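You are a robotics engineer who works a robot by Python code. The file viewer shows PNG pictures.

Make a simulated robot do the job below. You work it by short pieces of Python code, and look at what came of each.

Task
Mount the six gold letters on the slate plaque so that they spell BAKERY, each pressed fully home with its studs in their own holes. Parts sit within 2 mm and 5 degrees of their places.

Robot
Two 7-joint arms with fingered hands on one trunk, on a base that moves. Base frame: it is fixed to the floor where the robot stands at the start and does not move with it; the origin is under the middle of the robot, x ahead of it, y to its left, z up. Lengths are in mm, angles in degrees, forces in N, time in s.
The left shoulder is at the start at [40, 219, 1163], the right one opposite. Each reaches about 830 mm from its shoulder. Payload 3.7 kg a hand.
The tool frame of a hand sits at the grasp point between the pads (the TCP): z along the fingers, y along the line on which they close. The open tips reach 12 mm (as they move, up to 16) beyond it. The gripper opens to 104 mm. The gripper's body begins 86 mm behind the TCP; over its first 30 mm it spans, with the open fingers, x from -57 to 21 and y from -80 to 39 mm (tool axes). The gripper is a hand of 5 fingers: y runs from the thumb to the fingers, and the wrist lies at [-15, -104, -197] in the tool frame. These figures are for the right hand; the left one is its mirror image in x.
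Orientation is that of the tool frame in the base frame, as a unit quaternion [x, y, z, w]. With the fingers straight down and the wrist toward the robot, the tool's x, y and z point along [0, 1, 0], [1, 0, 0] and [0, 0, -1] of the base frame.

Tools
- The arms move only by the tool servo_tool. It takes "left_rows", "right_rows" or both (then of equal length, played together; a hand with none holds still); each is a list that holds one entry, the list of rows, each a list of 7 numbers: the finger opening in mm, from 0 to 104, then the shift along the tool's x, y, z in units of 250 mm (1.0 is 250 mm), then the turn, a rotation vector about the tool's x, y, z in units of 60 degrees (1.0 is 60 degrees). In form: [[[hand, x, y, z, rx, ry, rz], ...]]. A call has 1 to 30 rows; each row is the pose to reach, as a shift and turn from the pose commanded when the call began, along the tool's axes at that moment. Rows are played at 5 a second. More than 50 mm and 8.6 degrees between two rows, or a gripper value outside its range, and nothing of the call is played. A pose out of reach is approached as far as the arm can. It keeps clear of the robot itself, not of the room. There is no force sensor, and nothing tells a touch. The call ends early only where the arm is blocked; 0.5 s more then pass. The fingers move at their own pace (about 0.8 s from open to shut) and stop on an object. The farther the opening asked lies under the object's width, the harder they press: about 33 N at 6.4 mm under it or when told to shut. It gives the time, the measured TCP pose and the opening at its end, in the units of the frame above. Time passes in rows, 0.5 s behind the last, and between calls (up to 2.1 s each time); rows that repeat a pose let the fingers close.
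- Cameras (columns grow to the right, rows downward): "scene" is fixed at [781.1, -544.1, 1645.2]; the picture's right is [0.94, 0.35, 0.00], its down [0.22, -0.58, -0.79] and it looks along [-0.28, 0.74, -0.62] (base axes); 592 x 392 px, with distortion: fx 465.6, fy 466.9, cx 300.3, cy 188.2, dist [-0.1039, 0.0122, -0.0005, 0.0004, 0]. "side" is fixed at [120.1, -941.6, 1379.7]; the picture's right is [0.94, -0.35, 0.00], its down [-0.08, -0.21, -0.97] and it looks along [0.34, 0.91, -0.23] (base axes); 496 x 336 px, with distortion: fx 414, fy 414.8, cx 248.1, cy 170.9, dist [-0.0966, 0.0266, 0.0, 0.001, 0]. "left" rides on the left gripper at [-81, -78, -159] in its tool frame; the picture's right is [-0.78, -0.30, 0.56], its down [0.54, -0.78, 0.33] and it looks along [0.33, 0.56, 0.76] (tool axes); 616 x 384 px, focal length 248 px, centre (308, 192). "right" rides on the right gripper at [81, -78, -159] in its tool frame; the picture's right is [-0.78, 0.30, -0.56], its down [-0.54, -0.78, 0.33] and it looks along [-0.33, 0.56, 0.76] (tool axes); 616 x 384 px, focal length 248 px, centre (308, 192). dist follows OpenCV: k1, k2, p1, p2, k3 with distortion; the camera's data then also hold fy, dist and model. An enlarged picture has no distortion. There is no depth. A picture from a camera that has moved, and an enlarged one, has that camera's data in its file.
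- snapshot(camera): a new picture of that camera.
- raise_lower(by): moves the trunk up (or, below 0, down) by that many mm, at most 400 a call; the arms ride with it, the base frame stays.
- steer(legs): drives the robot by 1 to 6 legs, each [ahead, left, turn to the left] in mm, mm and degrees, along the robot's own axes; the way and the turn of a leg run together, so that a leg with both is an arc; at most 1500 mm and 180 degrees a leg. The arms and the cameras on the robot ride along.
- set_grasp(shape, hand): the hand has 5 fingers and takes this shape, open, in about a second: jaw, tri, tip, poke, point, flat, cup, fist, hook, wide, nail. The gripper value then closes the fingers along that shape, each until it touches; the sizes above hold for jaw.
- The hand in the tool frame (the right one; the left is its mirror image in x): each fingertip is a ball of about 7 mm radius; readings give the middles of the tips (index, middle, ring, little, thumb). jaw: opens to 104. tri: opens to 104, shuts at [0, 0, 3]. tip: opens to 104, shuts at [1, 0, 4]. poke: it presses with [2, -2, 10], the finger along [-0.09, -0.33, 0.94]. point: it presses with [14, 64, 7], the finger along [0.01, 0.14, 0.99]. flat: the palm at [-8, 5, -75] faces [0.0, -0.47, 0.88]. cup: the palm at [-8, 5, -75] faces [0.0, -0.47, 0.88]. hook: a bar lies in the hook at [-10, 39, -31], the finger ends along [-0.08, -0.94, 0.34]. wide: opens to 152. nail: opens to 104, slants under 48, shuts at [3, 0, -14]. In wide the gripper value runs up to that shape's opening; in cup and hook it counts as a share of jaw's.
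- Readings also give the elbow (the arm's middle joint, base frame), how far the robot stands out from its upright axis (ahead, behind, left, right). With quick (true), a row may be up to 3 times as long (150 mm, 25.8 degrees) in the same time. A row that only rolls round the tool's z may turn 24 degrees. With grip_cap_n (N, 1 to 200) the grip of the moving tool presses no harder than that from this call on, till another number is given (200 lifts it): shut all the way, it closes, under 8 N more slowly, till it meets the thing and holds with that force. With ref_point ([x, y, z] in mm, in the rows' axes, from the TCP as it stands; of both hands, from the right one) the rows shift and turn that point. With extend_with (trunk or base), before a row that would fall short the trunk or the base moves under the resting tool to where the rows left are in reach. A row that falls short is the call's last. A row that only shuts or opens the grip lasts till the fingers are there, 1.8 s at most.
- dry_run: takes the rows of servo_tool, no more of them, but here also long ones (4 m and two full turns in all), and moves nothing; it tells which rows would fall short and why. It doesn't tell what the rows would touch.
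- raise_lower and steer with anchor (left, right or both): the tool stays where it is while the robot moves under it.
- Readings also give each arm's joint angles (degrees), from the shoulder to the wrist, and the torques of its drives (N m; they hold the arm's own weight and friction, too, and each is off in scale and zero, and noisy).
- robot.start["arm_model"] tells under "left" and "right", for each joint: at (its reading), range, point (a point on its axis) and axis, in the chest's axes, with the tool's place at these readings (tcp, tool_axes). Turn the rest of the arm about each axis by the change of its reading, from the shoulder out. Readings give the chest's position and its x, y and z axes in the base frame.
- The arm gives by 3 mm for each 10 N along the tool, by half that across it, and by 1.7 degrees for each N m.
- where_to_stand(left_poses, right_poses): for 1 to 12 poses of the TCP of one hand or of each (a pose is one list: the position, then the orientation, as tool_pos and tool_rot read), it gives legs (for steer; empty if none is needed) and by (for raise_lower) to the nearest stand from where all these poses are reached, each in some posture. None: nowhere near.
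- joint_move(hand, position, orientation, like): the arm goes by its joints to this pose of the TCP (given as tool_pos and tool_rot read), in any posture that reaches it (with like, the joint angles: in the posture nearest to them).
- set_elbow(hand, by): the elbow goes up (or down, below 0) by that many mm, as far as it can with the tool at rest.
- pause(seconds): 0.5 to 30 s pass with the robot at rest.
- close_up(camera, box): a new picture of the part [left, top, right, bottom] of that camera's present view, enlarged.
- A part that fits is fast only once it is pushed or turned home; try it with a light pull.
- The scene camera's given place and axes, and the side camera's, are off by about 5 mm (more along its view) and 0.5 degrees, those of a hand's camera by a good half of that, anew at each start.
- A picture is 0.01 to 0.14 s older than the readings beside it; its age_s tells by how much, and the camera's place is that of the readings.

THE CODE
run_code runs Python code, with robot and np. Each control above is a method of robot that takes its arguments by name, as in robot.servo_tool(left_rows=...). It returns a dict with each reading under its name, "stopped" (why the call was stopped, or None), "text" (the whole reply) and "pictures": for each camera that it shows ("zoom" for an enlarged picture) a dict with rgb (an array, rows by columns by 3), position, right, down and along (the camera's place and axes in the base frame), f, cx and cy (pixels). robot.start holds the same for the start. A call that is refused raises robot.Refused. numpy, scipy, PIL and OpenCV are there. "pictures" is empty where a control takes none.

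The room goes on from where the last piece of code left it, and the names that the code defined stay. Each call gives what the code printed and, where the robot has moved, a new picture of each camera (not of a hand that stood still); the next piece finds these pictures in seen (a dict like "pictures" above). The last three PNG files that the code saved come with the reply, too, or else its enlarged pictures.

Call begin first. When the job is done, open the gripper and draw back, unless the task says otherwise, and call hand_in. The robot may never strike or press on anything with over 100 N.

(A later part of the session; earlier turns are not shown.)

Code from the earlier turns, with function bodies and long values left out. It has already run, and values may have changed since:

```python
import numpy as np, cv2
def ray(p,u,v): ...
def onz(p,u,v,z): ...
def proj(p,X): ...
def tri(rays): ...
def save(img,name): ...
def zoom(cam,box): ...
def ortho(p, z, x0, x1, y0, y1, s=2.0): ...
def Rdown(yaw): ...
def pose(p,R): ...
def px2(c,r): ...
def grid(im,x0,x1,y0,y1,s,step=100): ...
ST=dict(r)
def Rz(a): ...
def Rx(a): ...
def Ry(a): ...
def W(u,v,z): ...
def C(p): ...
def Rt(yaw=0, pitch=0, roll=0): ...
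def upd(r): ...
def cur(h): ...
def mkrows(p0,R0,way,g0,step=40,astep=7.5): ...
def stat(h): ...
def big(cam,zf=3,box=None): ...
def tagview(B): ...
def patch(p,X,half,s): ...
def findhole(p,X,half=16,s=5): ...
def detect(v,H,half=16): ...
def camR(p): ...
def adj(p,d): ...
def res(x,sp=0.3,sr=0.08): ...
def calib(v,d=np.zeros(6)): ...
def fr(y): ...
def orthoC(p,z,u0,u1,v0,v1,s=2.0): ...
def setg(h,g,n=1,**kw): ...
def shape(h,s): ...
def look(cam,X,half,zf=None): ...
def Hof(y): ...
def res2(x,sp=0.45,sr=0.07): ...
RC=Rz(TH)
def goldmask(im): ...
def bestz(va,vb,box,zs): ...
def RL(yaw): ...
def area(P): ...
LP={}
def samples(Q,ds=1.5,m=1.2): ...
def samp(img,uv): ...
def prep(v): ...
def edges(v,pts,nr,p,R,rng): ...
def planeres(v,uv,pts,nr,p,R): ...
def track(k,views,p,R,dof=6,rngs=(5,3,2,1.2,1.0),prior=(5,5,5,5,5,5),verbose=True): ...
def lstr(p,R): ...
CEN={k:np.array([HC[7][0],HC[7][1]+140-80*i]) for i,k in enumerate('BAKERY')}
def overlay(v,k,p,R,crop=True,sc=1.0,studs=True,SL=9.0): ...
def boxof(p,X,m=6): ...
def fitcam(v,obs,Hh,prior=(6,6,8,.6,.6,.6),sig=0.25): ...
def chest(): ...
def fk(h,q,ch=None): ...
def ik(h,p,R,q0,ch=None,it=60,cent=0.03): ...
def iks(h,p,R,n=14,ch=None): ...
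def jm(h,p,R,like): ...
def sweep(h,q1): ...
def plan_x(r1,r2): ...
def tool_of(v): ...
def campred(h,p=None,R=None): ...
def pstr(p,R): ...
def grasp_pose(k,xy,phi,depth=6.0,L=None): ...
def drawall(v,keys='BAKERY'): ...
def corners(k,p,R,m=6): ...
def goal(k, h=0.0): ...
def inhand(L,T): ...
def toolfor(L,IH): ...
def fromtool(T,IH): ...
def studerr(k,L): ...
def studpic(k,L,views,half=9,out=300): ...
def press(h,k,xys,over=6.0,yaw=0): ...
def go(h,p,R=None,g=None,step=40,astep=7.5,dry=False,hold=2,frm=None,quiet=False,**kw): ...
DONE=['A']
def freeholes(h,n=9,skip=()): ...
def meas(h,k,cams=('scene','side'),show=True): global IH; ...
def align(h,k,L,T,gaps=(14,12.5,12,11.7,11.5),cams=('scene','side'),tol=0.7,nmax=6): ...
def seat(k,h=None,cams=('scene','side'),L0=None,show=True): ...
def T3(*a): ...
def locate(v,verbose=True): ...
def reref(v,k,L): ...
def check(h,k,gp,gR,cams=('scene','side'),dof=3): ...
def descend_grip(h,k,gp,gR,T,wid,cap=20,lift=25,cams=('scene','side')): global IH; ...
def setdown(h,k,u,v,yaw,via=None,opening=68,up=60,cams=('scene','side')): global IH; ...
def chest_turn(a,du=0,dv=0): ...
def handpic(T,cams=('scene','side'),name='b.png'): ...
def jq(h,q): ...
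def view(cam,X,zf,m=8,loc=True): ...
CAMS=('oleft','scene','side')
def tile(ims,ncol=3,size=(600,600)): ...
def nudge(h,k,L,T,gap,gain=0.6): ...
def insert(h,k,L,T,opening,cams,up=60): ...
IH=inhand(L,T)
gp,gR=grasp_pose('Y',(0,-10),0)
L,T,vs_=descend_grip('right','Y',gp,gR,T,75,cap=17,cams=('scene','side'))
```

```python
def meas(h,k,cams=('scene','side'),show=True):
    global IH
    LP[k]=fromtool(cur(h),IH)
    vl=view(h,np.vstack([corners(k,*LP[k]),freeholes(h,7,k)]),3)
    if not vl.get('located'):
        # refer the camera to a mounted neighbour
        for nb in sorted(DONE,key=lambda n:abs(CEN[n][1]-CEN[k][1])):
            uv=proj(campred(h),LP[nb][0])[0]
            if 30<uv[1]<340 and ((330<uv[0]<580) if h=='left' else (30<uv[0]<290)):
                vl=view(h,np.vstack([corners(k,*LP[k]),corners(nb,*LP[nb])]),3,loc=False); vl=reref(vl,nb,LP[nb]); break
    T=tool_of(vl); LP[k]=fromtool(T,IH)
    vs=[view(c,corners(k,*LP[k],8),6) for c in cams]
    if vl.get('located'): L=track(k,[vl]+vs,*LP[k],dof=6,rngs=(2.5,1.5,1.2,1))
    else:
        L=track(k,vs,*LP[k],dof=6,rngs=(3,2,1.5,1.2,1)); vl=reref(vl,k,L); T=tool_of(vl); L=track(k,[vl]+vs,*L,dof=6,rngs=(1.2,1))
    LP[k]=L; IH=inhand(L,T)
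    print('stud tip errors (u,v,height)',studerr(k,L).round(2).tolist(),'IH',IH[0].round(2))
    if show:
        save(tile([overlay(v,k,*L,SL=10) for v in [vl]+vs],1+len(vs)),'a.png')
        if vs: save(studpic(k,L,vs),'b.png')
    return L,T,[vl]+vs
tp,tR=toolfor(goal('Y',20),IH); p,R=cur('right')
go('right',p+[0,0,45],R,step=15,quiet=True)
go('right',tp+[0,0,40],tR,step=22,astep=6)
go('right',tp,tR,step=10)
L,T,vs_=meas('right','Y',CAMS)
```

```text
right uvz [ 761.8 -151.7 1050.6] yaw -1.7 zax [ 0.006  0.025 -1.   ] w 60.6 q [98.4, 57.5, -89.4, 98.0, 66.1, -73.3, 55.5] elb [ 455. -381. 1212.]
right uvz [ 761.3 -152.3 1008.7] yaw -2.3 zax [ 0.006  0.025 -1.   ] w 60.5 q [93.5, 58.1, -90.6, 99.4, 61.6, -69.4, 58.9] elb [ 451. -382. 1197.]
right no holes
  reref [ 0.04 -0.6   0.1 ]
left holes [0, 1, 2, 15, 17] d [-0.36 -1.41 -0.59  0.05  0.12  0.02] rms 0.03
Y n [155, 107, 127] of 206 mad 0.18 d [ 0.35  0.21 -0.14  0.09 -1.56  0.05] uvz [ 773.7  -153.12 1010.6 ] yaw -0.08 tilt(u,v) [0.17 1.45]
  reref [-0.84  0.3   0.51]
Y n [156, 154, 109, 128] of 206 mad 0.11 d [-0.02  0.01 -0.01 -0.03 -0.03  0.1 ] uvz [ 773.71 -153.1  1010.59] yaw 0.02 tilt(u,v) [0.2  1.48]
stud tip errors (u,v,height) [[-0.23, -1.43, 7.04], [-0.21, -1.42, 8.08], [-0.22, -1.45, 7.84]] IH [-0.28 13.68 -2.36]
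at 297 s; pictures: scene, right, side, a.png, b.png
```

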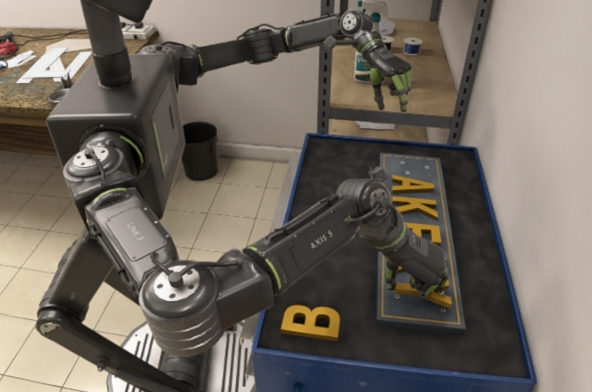

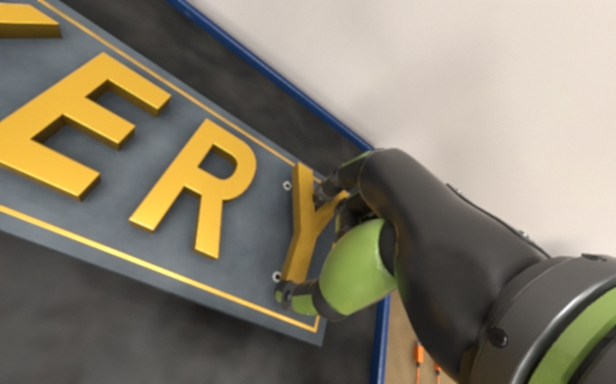

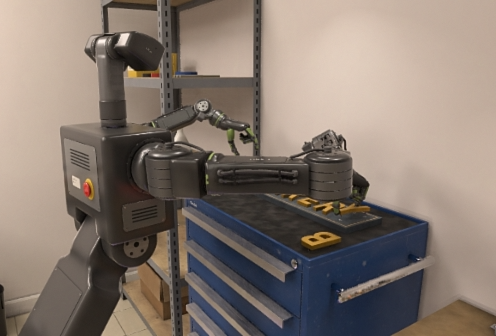

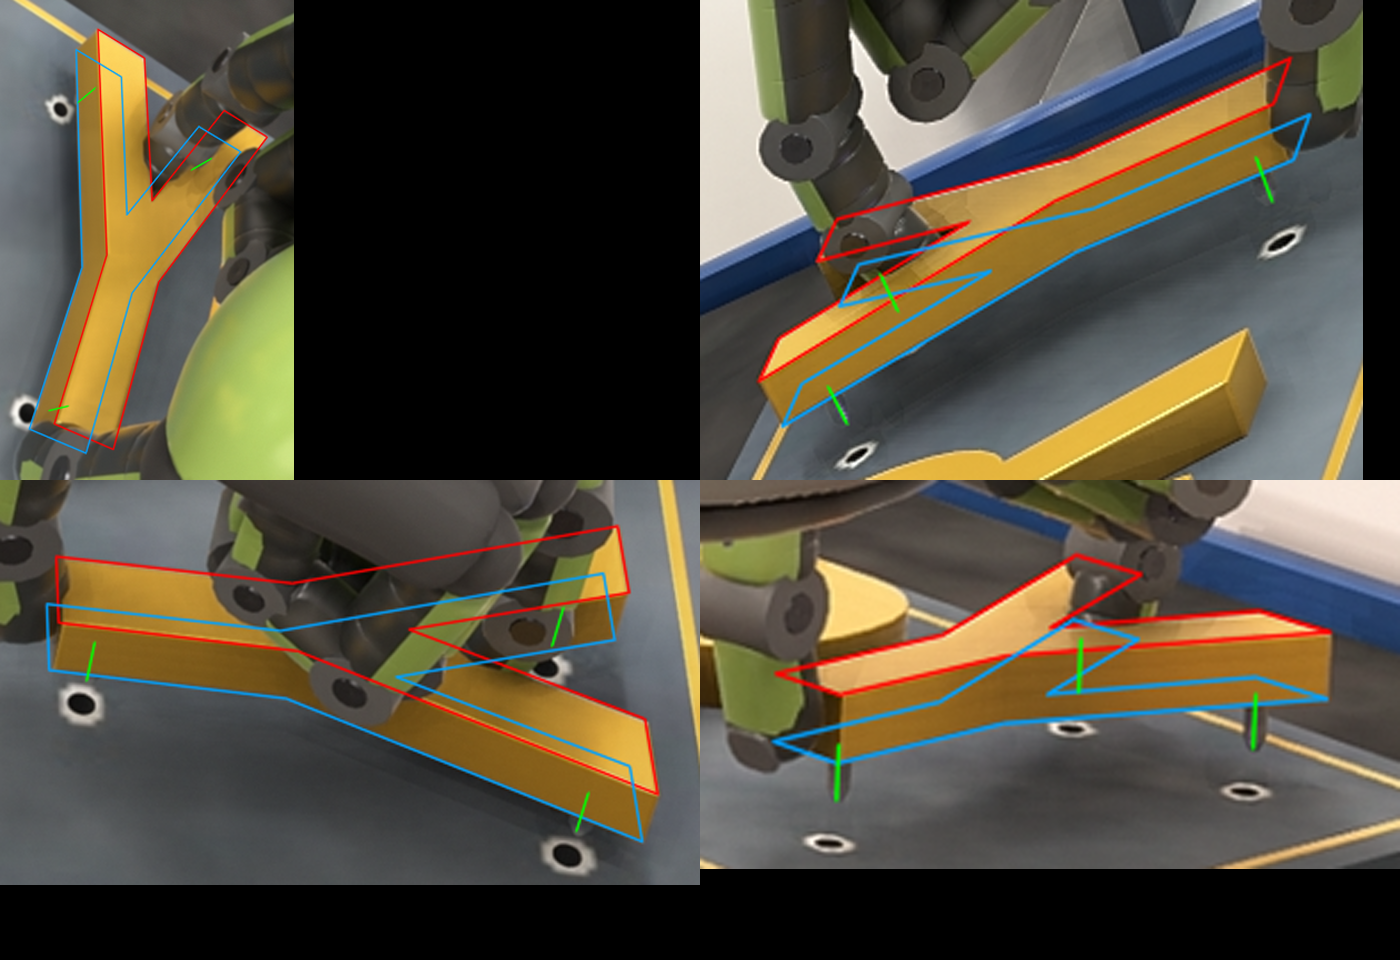

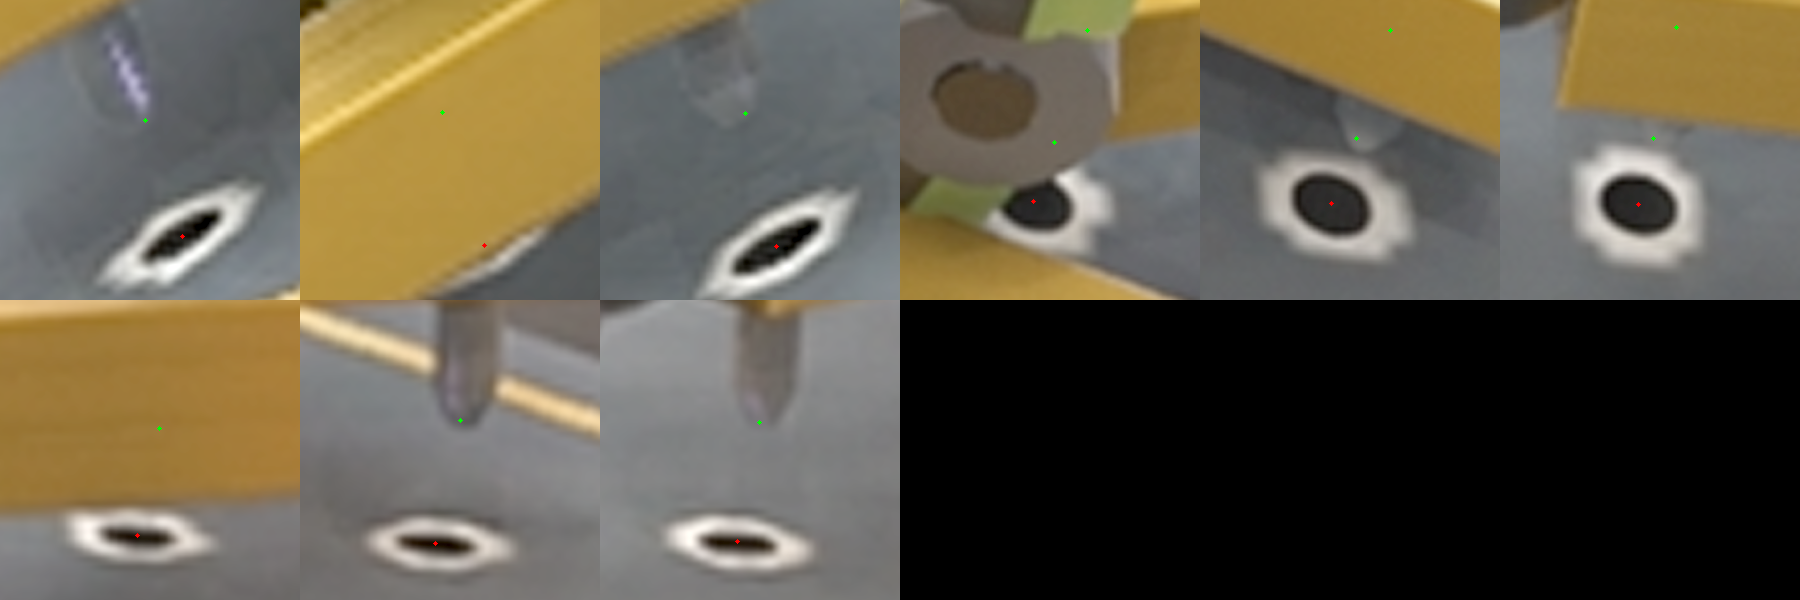

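```python
L,T=align('right','Y',L,T,gaps=(13.5,12.3,12,11.7,11.5),cams=CAMS,tol=0.8,nmax=4)
```

```text
right no holes
  reref [ 0.42  0.08 -0.07]
left holes [0, 1, 2, 15, 17] d [-0.39 -1.48 -0.69  0.04  0.13  0.02] rms 0.04
Y n [154, 108, 134] of 206 mad 0.19 d [-0.49 -0.72  0.38  0.1  -0.08  0.03] uvz [ 773.43 -153.49 1007.2 ] yaw -0.08 tilt(u,v) [-0.15  0.65]
  reref [-0.41  0.16  0.15]
Y n [152, 154, 108, 134] of 206 mad 0.11 d [-0.   -0.01  0.   -0.   -0.01  0.03] uvz [ 773.42 -153.49 1007.2 ] yaw -0.06 tilt(u,v) [-0.15  0.66]
stud tip errors (u,v,height) [[-0.36, -1.55, 4.18], [-0.4, -1.55, 4.63], [-0.38, -1.47, 4.19]] IH [ 0.05 13.35 -2.57]
right no holes
  reref [ 0.69 -1.41  1.02]
left holes [0, 1, 2, 15, 17] d [-0.41 -1.58 -0.67  0.04  0.12  0.02] rms 0.05
Y n [152, 102, 132] of 206 mad 0.17 d [-0.35 -0.06  0.12 -0.08 -0.5  -0.43] uvz [ 773.43 -153.33 1005.78] yaw -0.35 tilt(u,v) [-0.14  0.28]
  reref [-0.86  0.31  0.46]
Y n [152, 153, 103, 133] of 206 mad 0.11 d [-0.01 -0.01 -0.   -0.02 -0.02  0.06] uvz [ 773.42 -153.32 1005.78] yaw -0.29 tilt(u,v) [-0.12  0.3 ]
stud tip errors (u,v,height) [[-0.29, -1.41, 2.86], [-0.49, -1.41, 3.06], [-0.39, -1.0, 2.79]] IH [ 0.12 14.13 -2.22]
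right no holes
  reref [-1.07  0.6  -0.12]
left holes [0, 1, 2, 15, 17] d [-0.5  -1.6  -0.76  0.03  0.14  0.02] rms 0.05
Y n [150, 109, 130] of 206 mad 0.18 d [ 0.32 -0.59  0.71  0.01 -0.02 -0.62] uvz [ 774.4  -153.1  1004.84] yaw -1.02 tilt(u,v) [-0.17  0.22]
  reref [-0.81  0.42  0.72]
Y n [155, 150, 109, 129] of 206 mad 0.11 d [-0.   -0.    0.    0.    0.02  0.01] uvz [ 774.4  -153.09 1004.84] yaw -1.01 tilt(u,v) [-0.18  0.2 ]
stud tip errors (u,v,height) [[0.96, -1.64, 2.0], [0.25, -1.64, 2.14], [0.62, -0.24, 1.82]] IH [-0.6  14.37 -2.25]
right no holes
  reref [-0.1  -0.64  1.27]
left holes [0, 1, 2, 17] d [-0.36 -1.37 -0.81  0.08  0.12  0.04] rms 0.05
Y n [152, 108, 131] of 206 mad 0.11 d [-0.39 -0.97  0.67 -0.29 -0.88 -0.42] uvz [ 775.41 -152.14 1003.18] yaw -0.50 tilt(u,v) [0.2  0.72]
  reref [-1.06  0.39  0.98]
Y n [155, 151, 109, 131] of 206 mad 0.11 d [-0.01  0.03  0.   -0.01 -0.    0.04] uvz [ 775.43 -152.14 1003.18] yaw -0.46 tilt(u,v) [0.21 0.73]
stud tip errors (u,v,height) [[1.66, -0.51, -0.12], [1.33, -0.5, 0.39], [1.5, 0.14, 0.43]] IH [-0.6  14.48 -1.94]
at 303 s; pictures: scene, right, side, a.png, b.png
```

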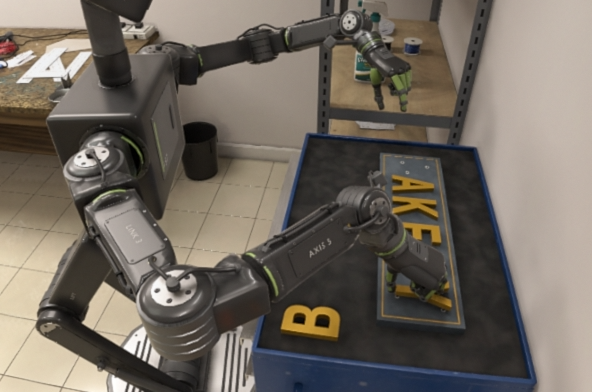

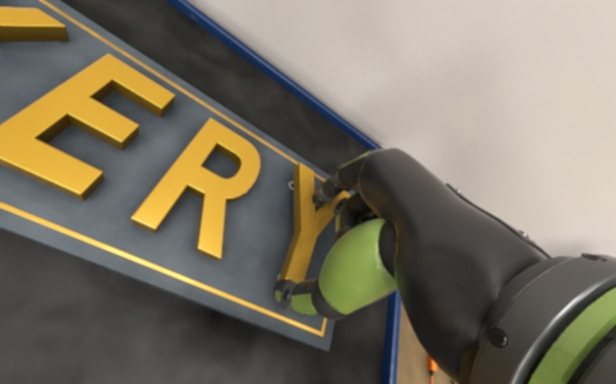

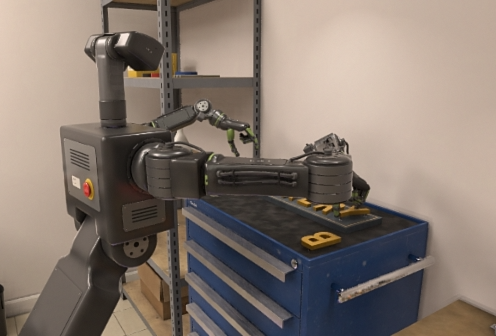

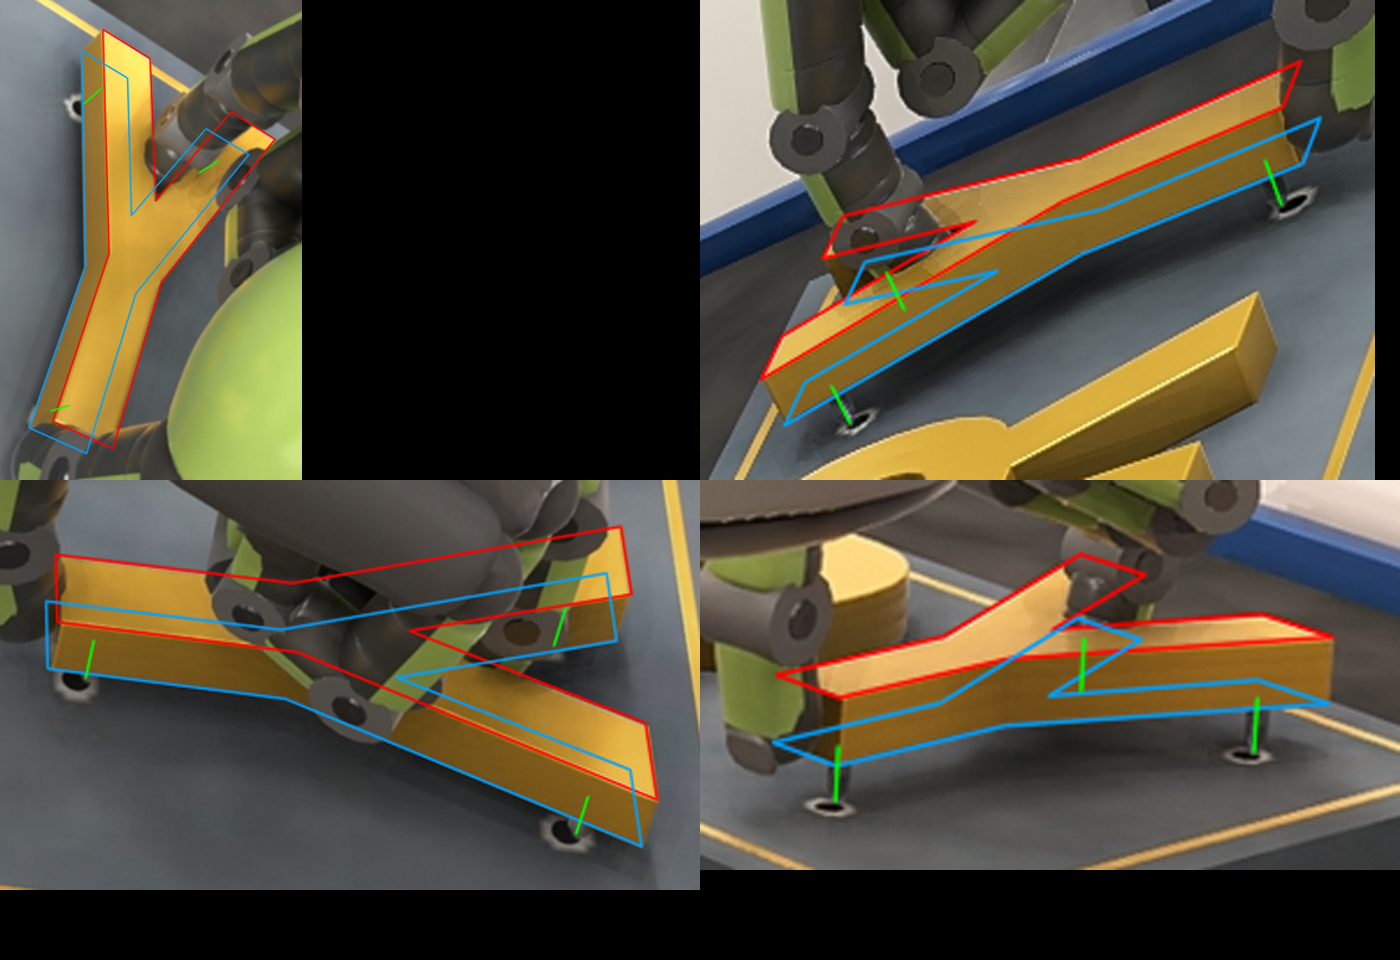

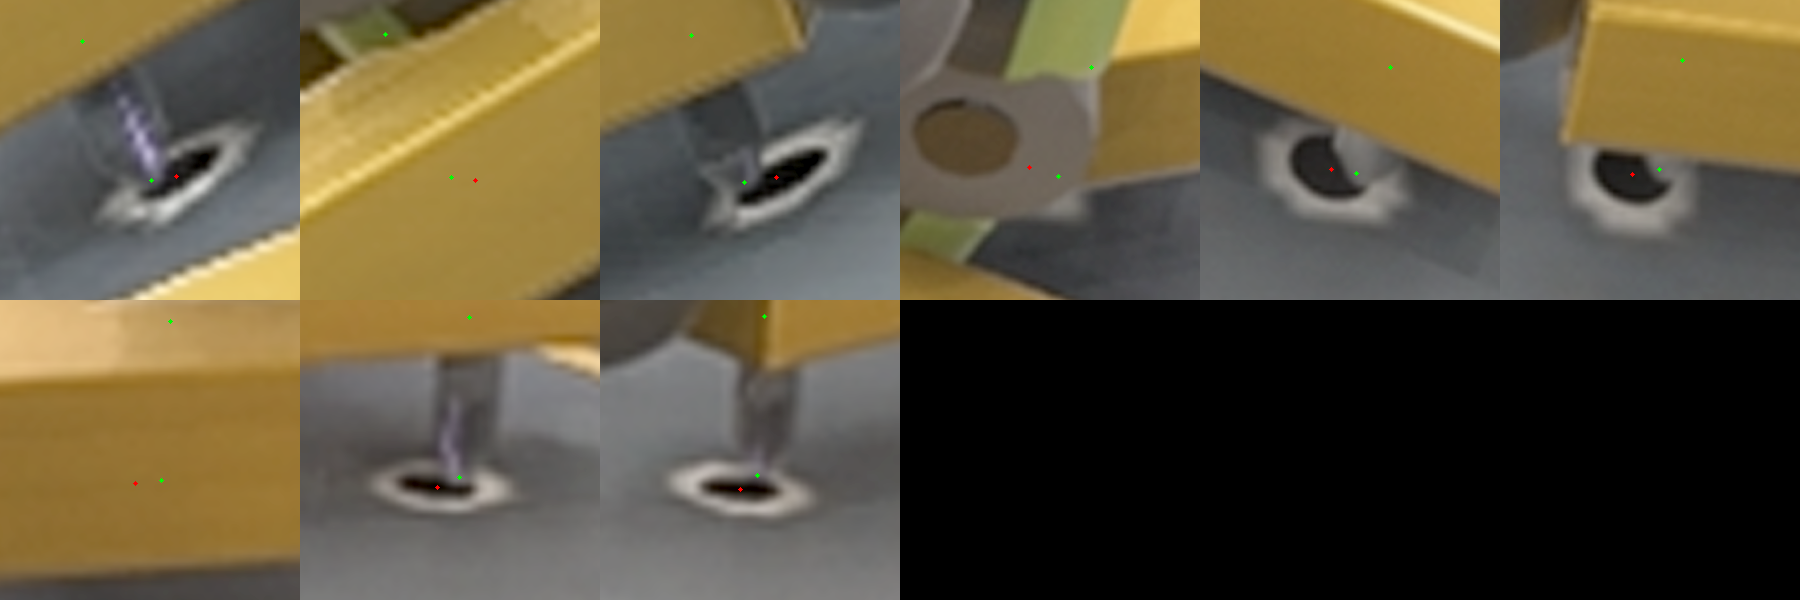

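```python
go('right',T[0]+W(-1.6,0.2,0.6),T[1],frm=T,step=1.0,hold=3,quiet=True)
L,T,vs_=meas('right','Y',CAMS)
```

```text
right no holes
  reref [-0.05 -0.27  1.74]
left holes [0, 1, 2, 17] d [-0.26 -1.37 -0.67  0.08  0.1   0.04] rms 0.03
Y n [149, 107, 130] of 206 mad 0.19 d [-0.6  -0.67  0.89  0.13  0.82  0.2 ] uvz [ 773.91 -151.88 1003.44] yaw -0.31 tilt(u,v) [0.18 0.01]
  reref [-0.85  0.32  0.62]
Y n [154, 149, 107, 130] of 206 mad 0.11 d [-0.01 -0.01 -0.   -0.01  0.01  0.06] uvz [ 773.9  -151.87 1003.44] yaw -0.25 tilt(u,v) [0.19 0.01]
stud tip errors (u,v,height) [[0.05, 0.19, 0.41], [-0.12, 0.19, 0.41], [-0.03, 0.53, 0.67]] IH [-0.28 14.65 -2.18]
at 304 s; pictures: scene, side, a.png, b.png
```

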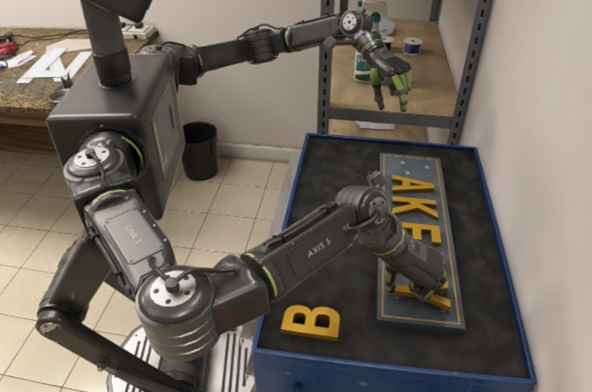

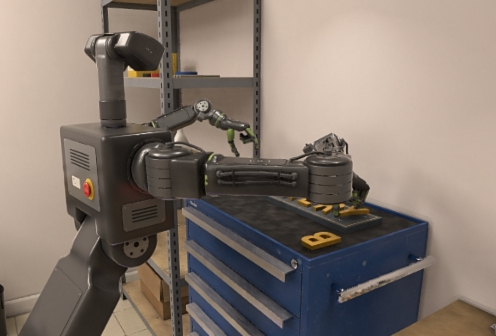

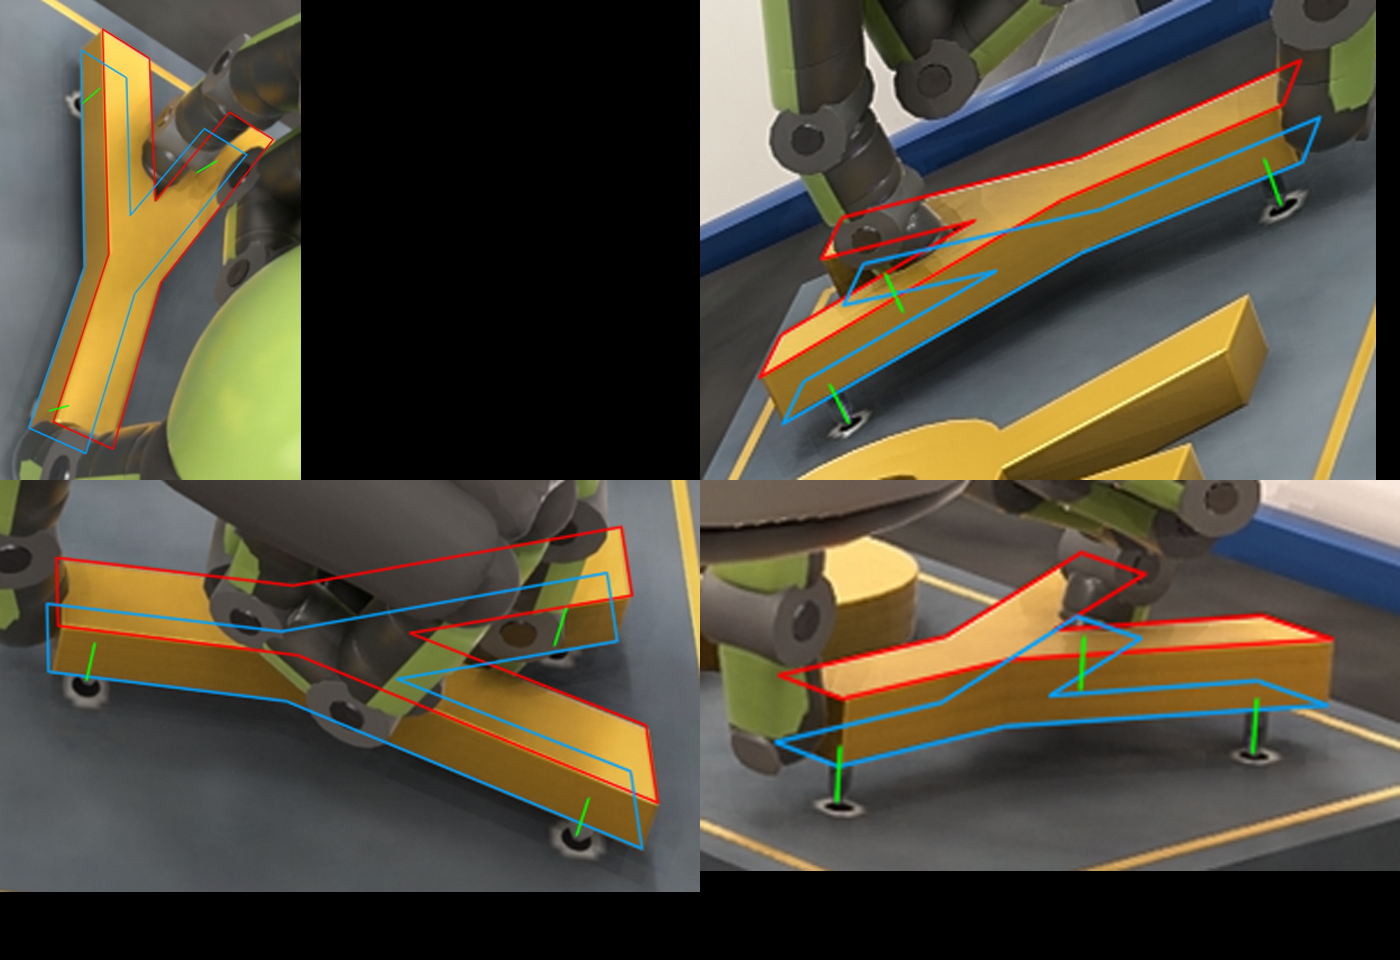

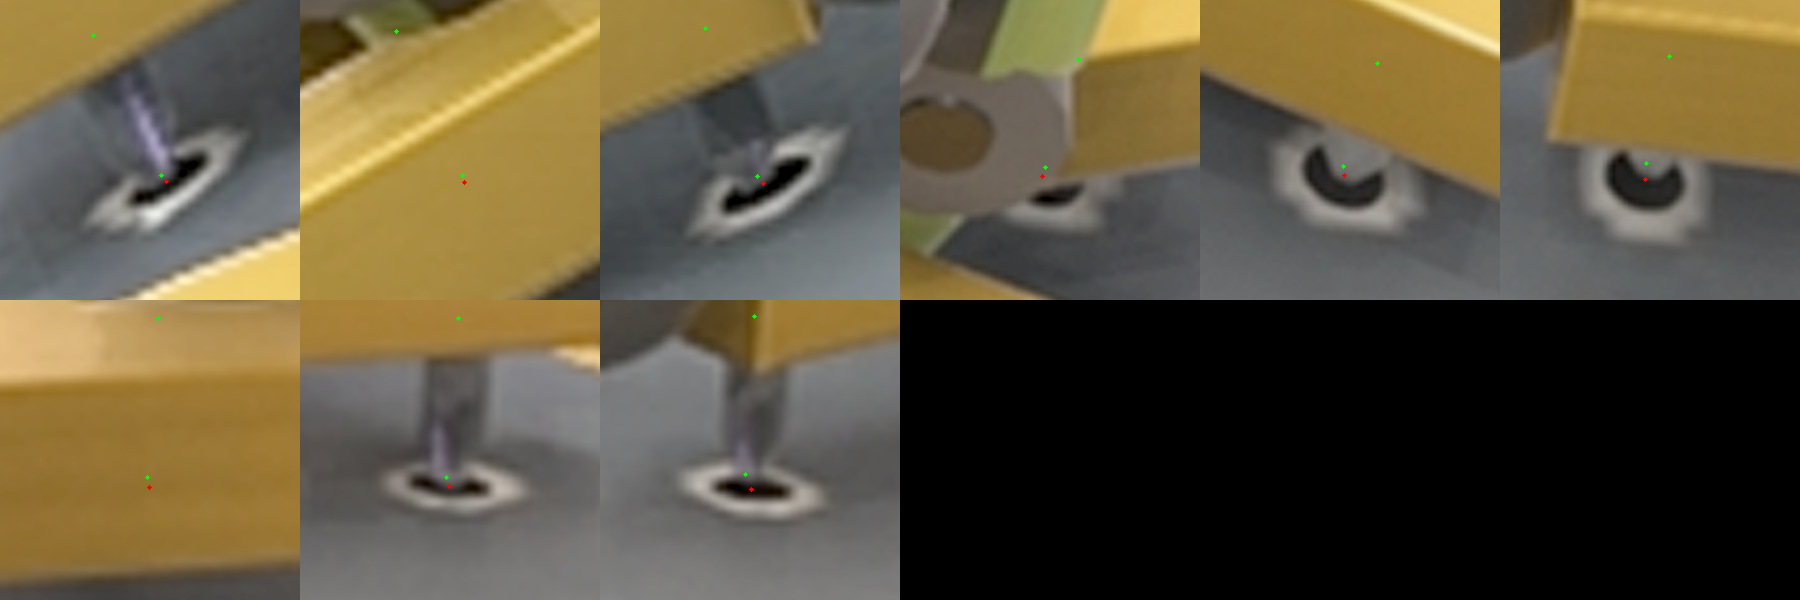

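```python
def seat(k,h=None,cams=('scene','side'),L0=None,show=True):
    L0=L0 or LP[k]
    vs=[view(c,corners(k,*L0,8),6) for c in cams]
    if h:
        vl=view(h,np.vstack([corners(k,*L0),freeholes(h,6,k)]),3)
        if vl.get('located'): vs=[vl]+vs
    L=track(k,vs,*L0,dof=6,rngs=(4,3,2,1.2,1)); LP[k]=L
    e=studerr(k,L); e[:,2]+=10; print('stud (du,dv,gap)',e.round(2).tolist())
    if show: save(tile([overlay(v,k,*L,studs=False) for v in vs],len(vs)),'a.png')
    return L,vs
L,T,ok=insert('right','Y',L,T,102,CAMS)
```

```text
right no holes
  reref [-0.15  0.63  1.12]
left holes [0, 1, 2] d [ 0.01 -1.36 -0.62  0.07  0.06  0.  ] rms 0.07
Y n [137, 107, 137] of 206 mad 0.11 d [ 0.28 -0.76  0.74  0.16  0.46 -0.13] uvz [ 773.26 -152.81  997.89] yaw -0.29 tilt(u,v) [ 0.   -0.45]
  reref [-0.98  0.39  0.84]
Y n [154, 135, 107, 138] of 206 mad 0.11 d [-0.01 -0.02 -0.   -0.01  0.01  0.07] uvz [ 773.24 -152.8   997.88] yaw -0.22 tilt(u,v) [ 0.01 -0.45]
stud tip errors (u,v,height) [[-0.55, -0.55, -4.87], [-0.7, -0.55, -5.18], [-0.63, -0.24, -5.0]] IH [-0.94 14.87 -2.13]
right uvz [ 759.3 -152.7 1055.6] yaw -1.5 zax [ 0.007  0.062 -0.998] w 93.8 q [99.6, 58.9, -90.5, 98.6, 68.2, -71.2, 55.4] elb [ 448. -385. 1215.]
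left holes [0, 1, 2] d [ 0.12 -1.43 -0.54  0.04  0.04  0.01] rms 0.04
right no holes
Y n [205, 206, 204] of 206 mad 0.10 d [ 0.24  0.28 -1.05  0.08  0.03 -0.14] uvz [ 774.14 -152.48  992.85] yaw -0.14 tilt(u,v) [-0.08 -0.03]
stud (du,dv,gap) [[0.36, -0.33, 0.01], [0.27, -0.33, -0.01], [0.31, -0.13, -0.11]]
at 314 s; pictures: scene, right, side, b.png, a.png
```

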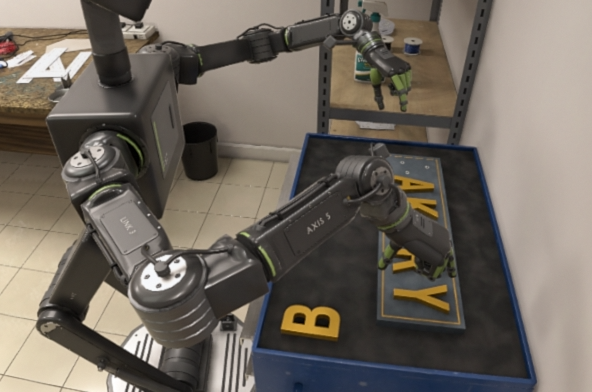

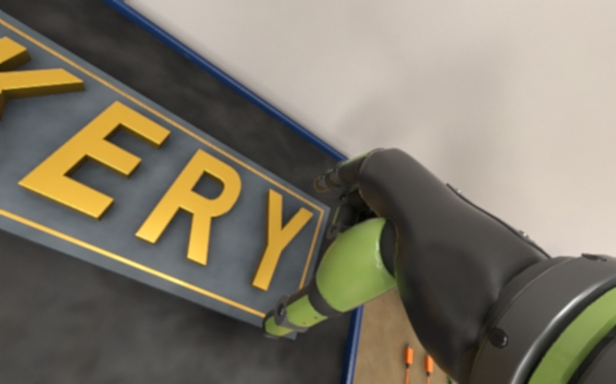

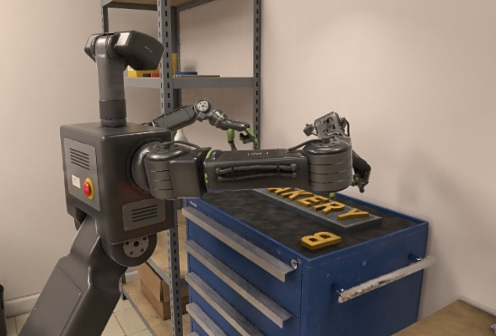

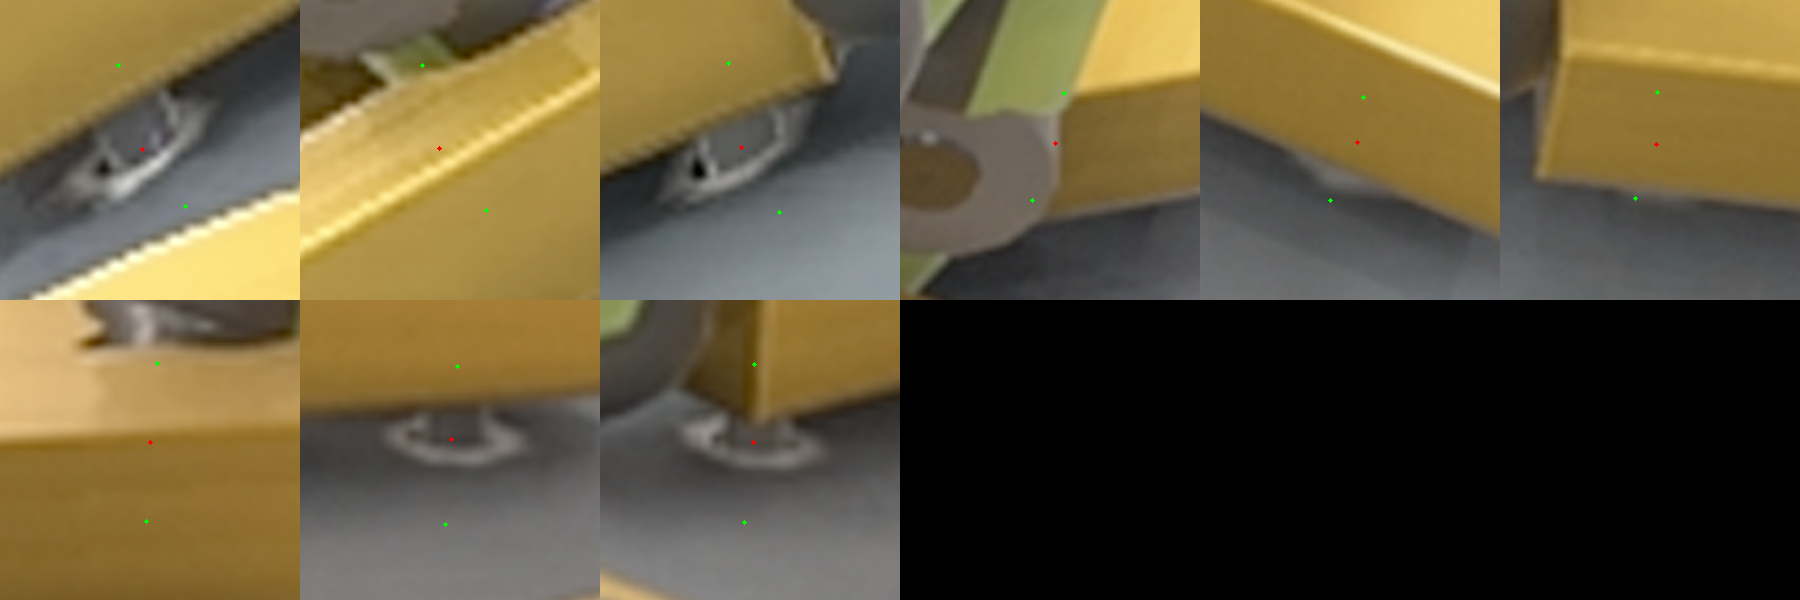

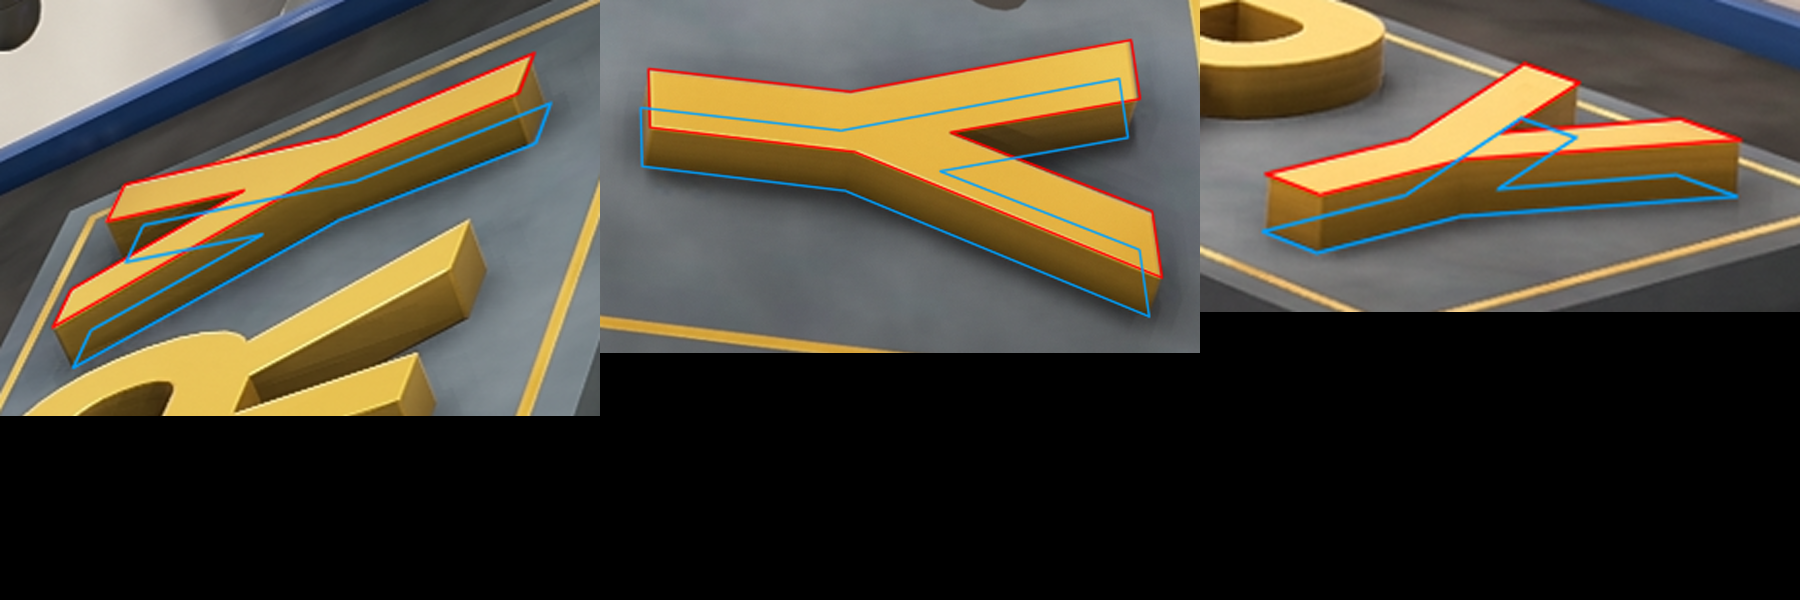

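```python
def press(h,k,xy,over=8.0,yaw=0,pitch=16):
    R=Rt(yaw,pitch); off=R@np.array([2.5 if h=='right' else -2.5,-0.8,3.1])+[0,0,-7]; L=LP[k]
    c=L[0]+L[1]@np.array([xy[0],xy[1],0.])-off
    go(h,c+[0,0,28],R,step=20,astep=6,quiet=True); go(h,c+[0,0,8],R,step=5,quiet=True)
    t0=np.array(ST[h+'_joint torques'])
    go(h,c+[0,0,-over],R,step=2,hold=3,quiet=True)
    dt=np.array(ST[h+'_joint torques'])-t0
    pp,RR,pts,ax=fk(h,ST[h+'_joint angles']); jz=np.cross(ax,pp-pts)[:,2]/1000
    print('press',k,'tcp rel. to touch',(RC.T@(cur(h)[0]-c)).round(1),'force ~%.0f N'%abs(jz@dt/(jz@jz)),'tip',ST[h+'_fingertips'][0])
    v=view('side',corners(k,*L,10),6)
    go(h,c+[0,0,28],R,frm=(c+[0,0,-over],R),step=6,quiet=True)
    return v['rgb']
shape('right','poke')
ims=[press('right','Y',(0,0),yaw=10),press('right','R',(-7,-3.5),yaw=10),press('right','E',(-8,0.5),yaw=10)]
go('right',W(680,-130,1120),Rt(50),step=25,astep=6)
for k in 'ERY': seat(k,None,('oleft','scene','side'),show=False)
save(tile(ims,3,(600,400)),'a.png')
```

```text
press Y tcp rel. to touch [ 1.8  2.  -1.4] force ~9 N tip [1.8, 0.1, 2.6]
press R tcp rel. to touch [-0.4  2.3 -1.5] force ~8 N tip [2.6, -0.2, 3.3]
press E tcp rel. to touch [ 1.1  1.1 -3.3] force ~5 N tip [2.7, 0.3, 3.1]
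right uvz [ 679.9 -129.4 1120.4] yaw 49.8 zax [-0.004  0.006 -1.   ] w 0.2 q [99.9, 65.2, -79.1, 101.0, 100.2, -71.5, -2.5] elb [ 421. -411. 1223.]
left holes [0, 2] d [ 0.44 -1.6  -0.63  0.04  0.01  0.01] rms 0.02
E n [268, 257, 266] of 268 mad 0.10 d [ 0.51  0.04  0.1  -0.04 -0.04 -0.13] uvz [773.95   7.68 993.05] yaw -0.15 tilt(u,v) [-0.08 -0.02]
stud (du,dv,gap) [[0.17, -0.17, 0.21], [0.17, 0.01, 0.11], [0.08, -0.08, 0.15]]
left holes [0, 2] d [ 0.45 -1.62 -0.49  0.04  0.01 -0.  ] rms 0.01
R n [272, 272, 270] of 272 mad 0.11 d [-0.46  0.75  0.14 -0.01 -0.04 -0.08] uvz [773.84 -72.44 993.17] yaw -0.14 tilt(u,v) [-0.16  0.07]
stud (du,dv,gap) [[0.09, -0.31, 0.33], [0.09, -0.14, 0.13], [-0.0, -0.26, 0.32]]
left holes [0, 2] d [ 0.45 -1.64 -0.6   0.04  0.01 -0.  ] rms 0.02
Y n [205, 206, 204] of 206 mad 0.10 d [-0.41 -0.22  0.27  0.01  0.03  0.01] uvz [ 773.92 -152.07  993.11] yaw -0.13 tilt(u,v) [-0.09 -0.06]
stud (du,dv,gap) [[0.14, 0.1, 0.29], [0.05, 0.1, 0.25], [0.09, 0.28, 0.15]]
at 341 s; pictures: scene, right, side, a.png
```

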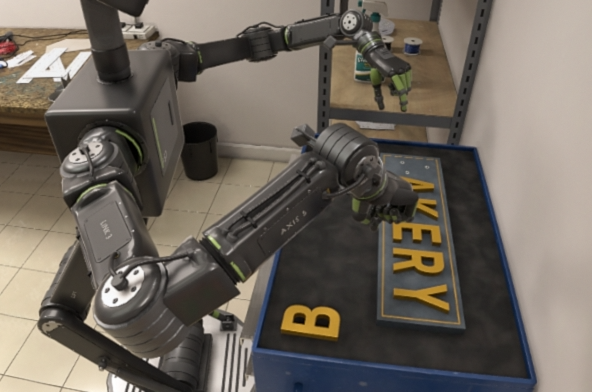

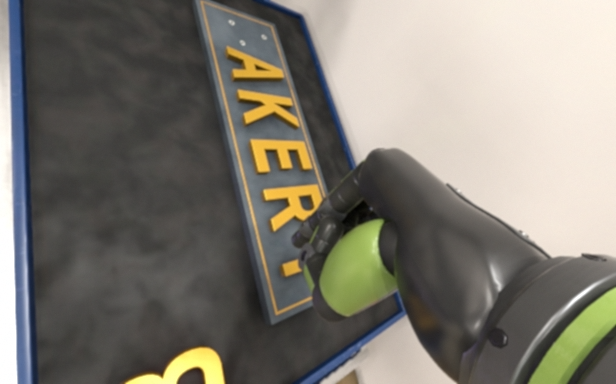

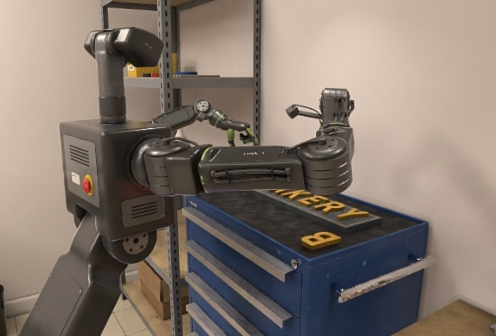

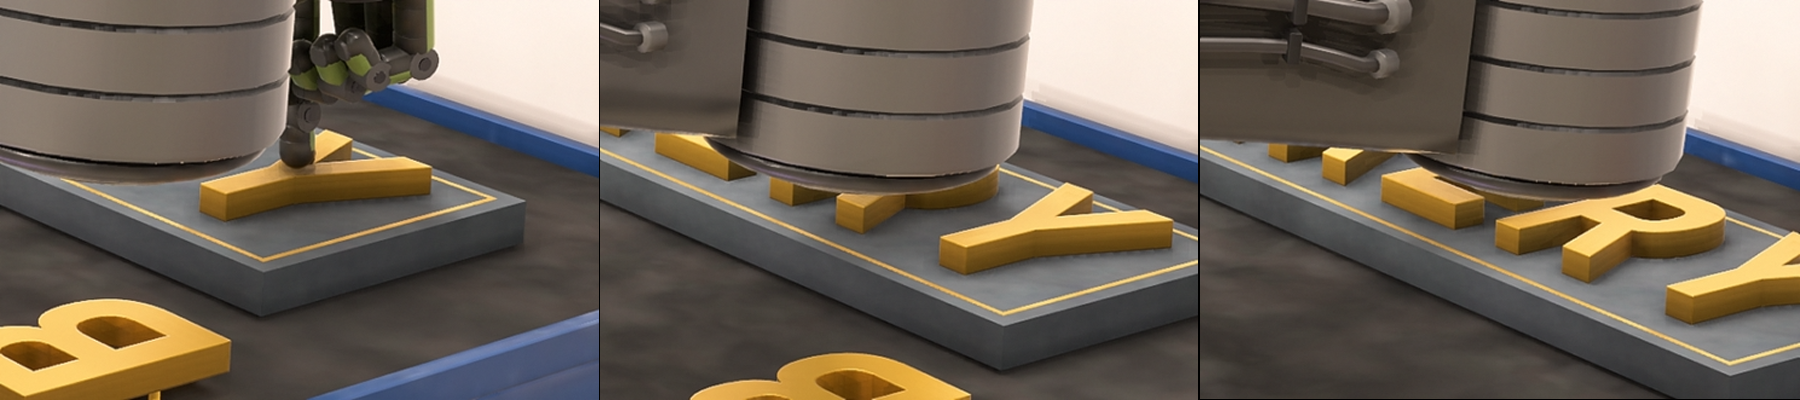

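```python
shape('right','tri'); setg('right',66,3)
gp,gR=grasp_pose('B',(-2.2,3.5),-90); print(pstr(gp,gR))
go('right',[(gp+[0,0,80],gR,66),(gp,gR,66)],dry=True)
go('right',gp+[0,0,80],gR,step=25,astep=6); go('right',gp+[0,0,27],gR,step=12)
L,T,vs_=check('right','B',gp,gR,('oleft','side'))
```

```text
uvz [ 584.92 -225.45  980.41] yaw 88.57 ztilt [0. 0.]
every row is in reach
right uvz [ 585.4 -227.1 1059.5] yaw 88.4 zax [-0.002  0.002 -1.   ] w 67.5 q [88.2, 82.8, -75.8, 102.6, 123.8, -82.1, -57.5] elb [ 339. -455. 1195.]
right uvz [ 586.1 -223.5 1008.1] yaw 88.8 zax [-0.003 -0.01  -1.   ] w 67.5 q [82.2, 83.2, -78.5, 104.0, 121.7, -75.1, -61.7] elb [ 335. -456. 1189.]
right no holes
left holes [0, 1, 2] d [ 0.21 -1.32 -0.42  0.06  0.04  0.  ] rms 0.03
B n [0, 239] of 266 mad 0.10 d [ 0.04 -0.   -0.  ] uvz [ 588.48 -223.31  982.91] yaw 178.57 tilt(u,v) [0. 0.]
  reref [-2.32  2.64  0.46]
tool(cam) uvz [ 585.2  -222.48 1008.45] yaw 88.96 ztilt [-0.25 -0.52]
want      uvz [ 584.92 -225.45  980.41] yaw 88.57 ztilt [0. 0.]
at 347 s; pictures: scene, right, side, a.png
```

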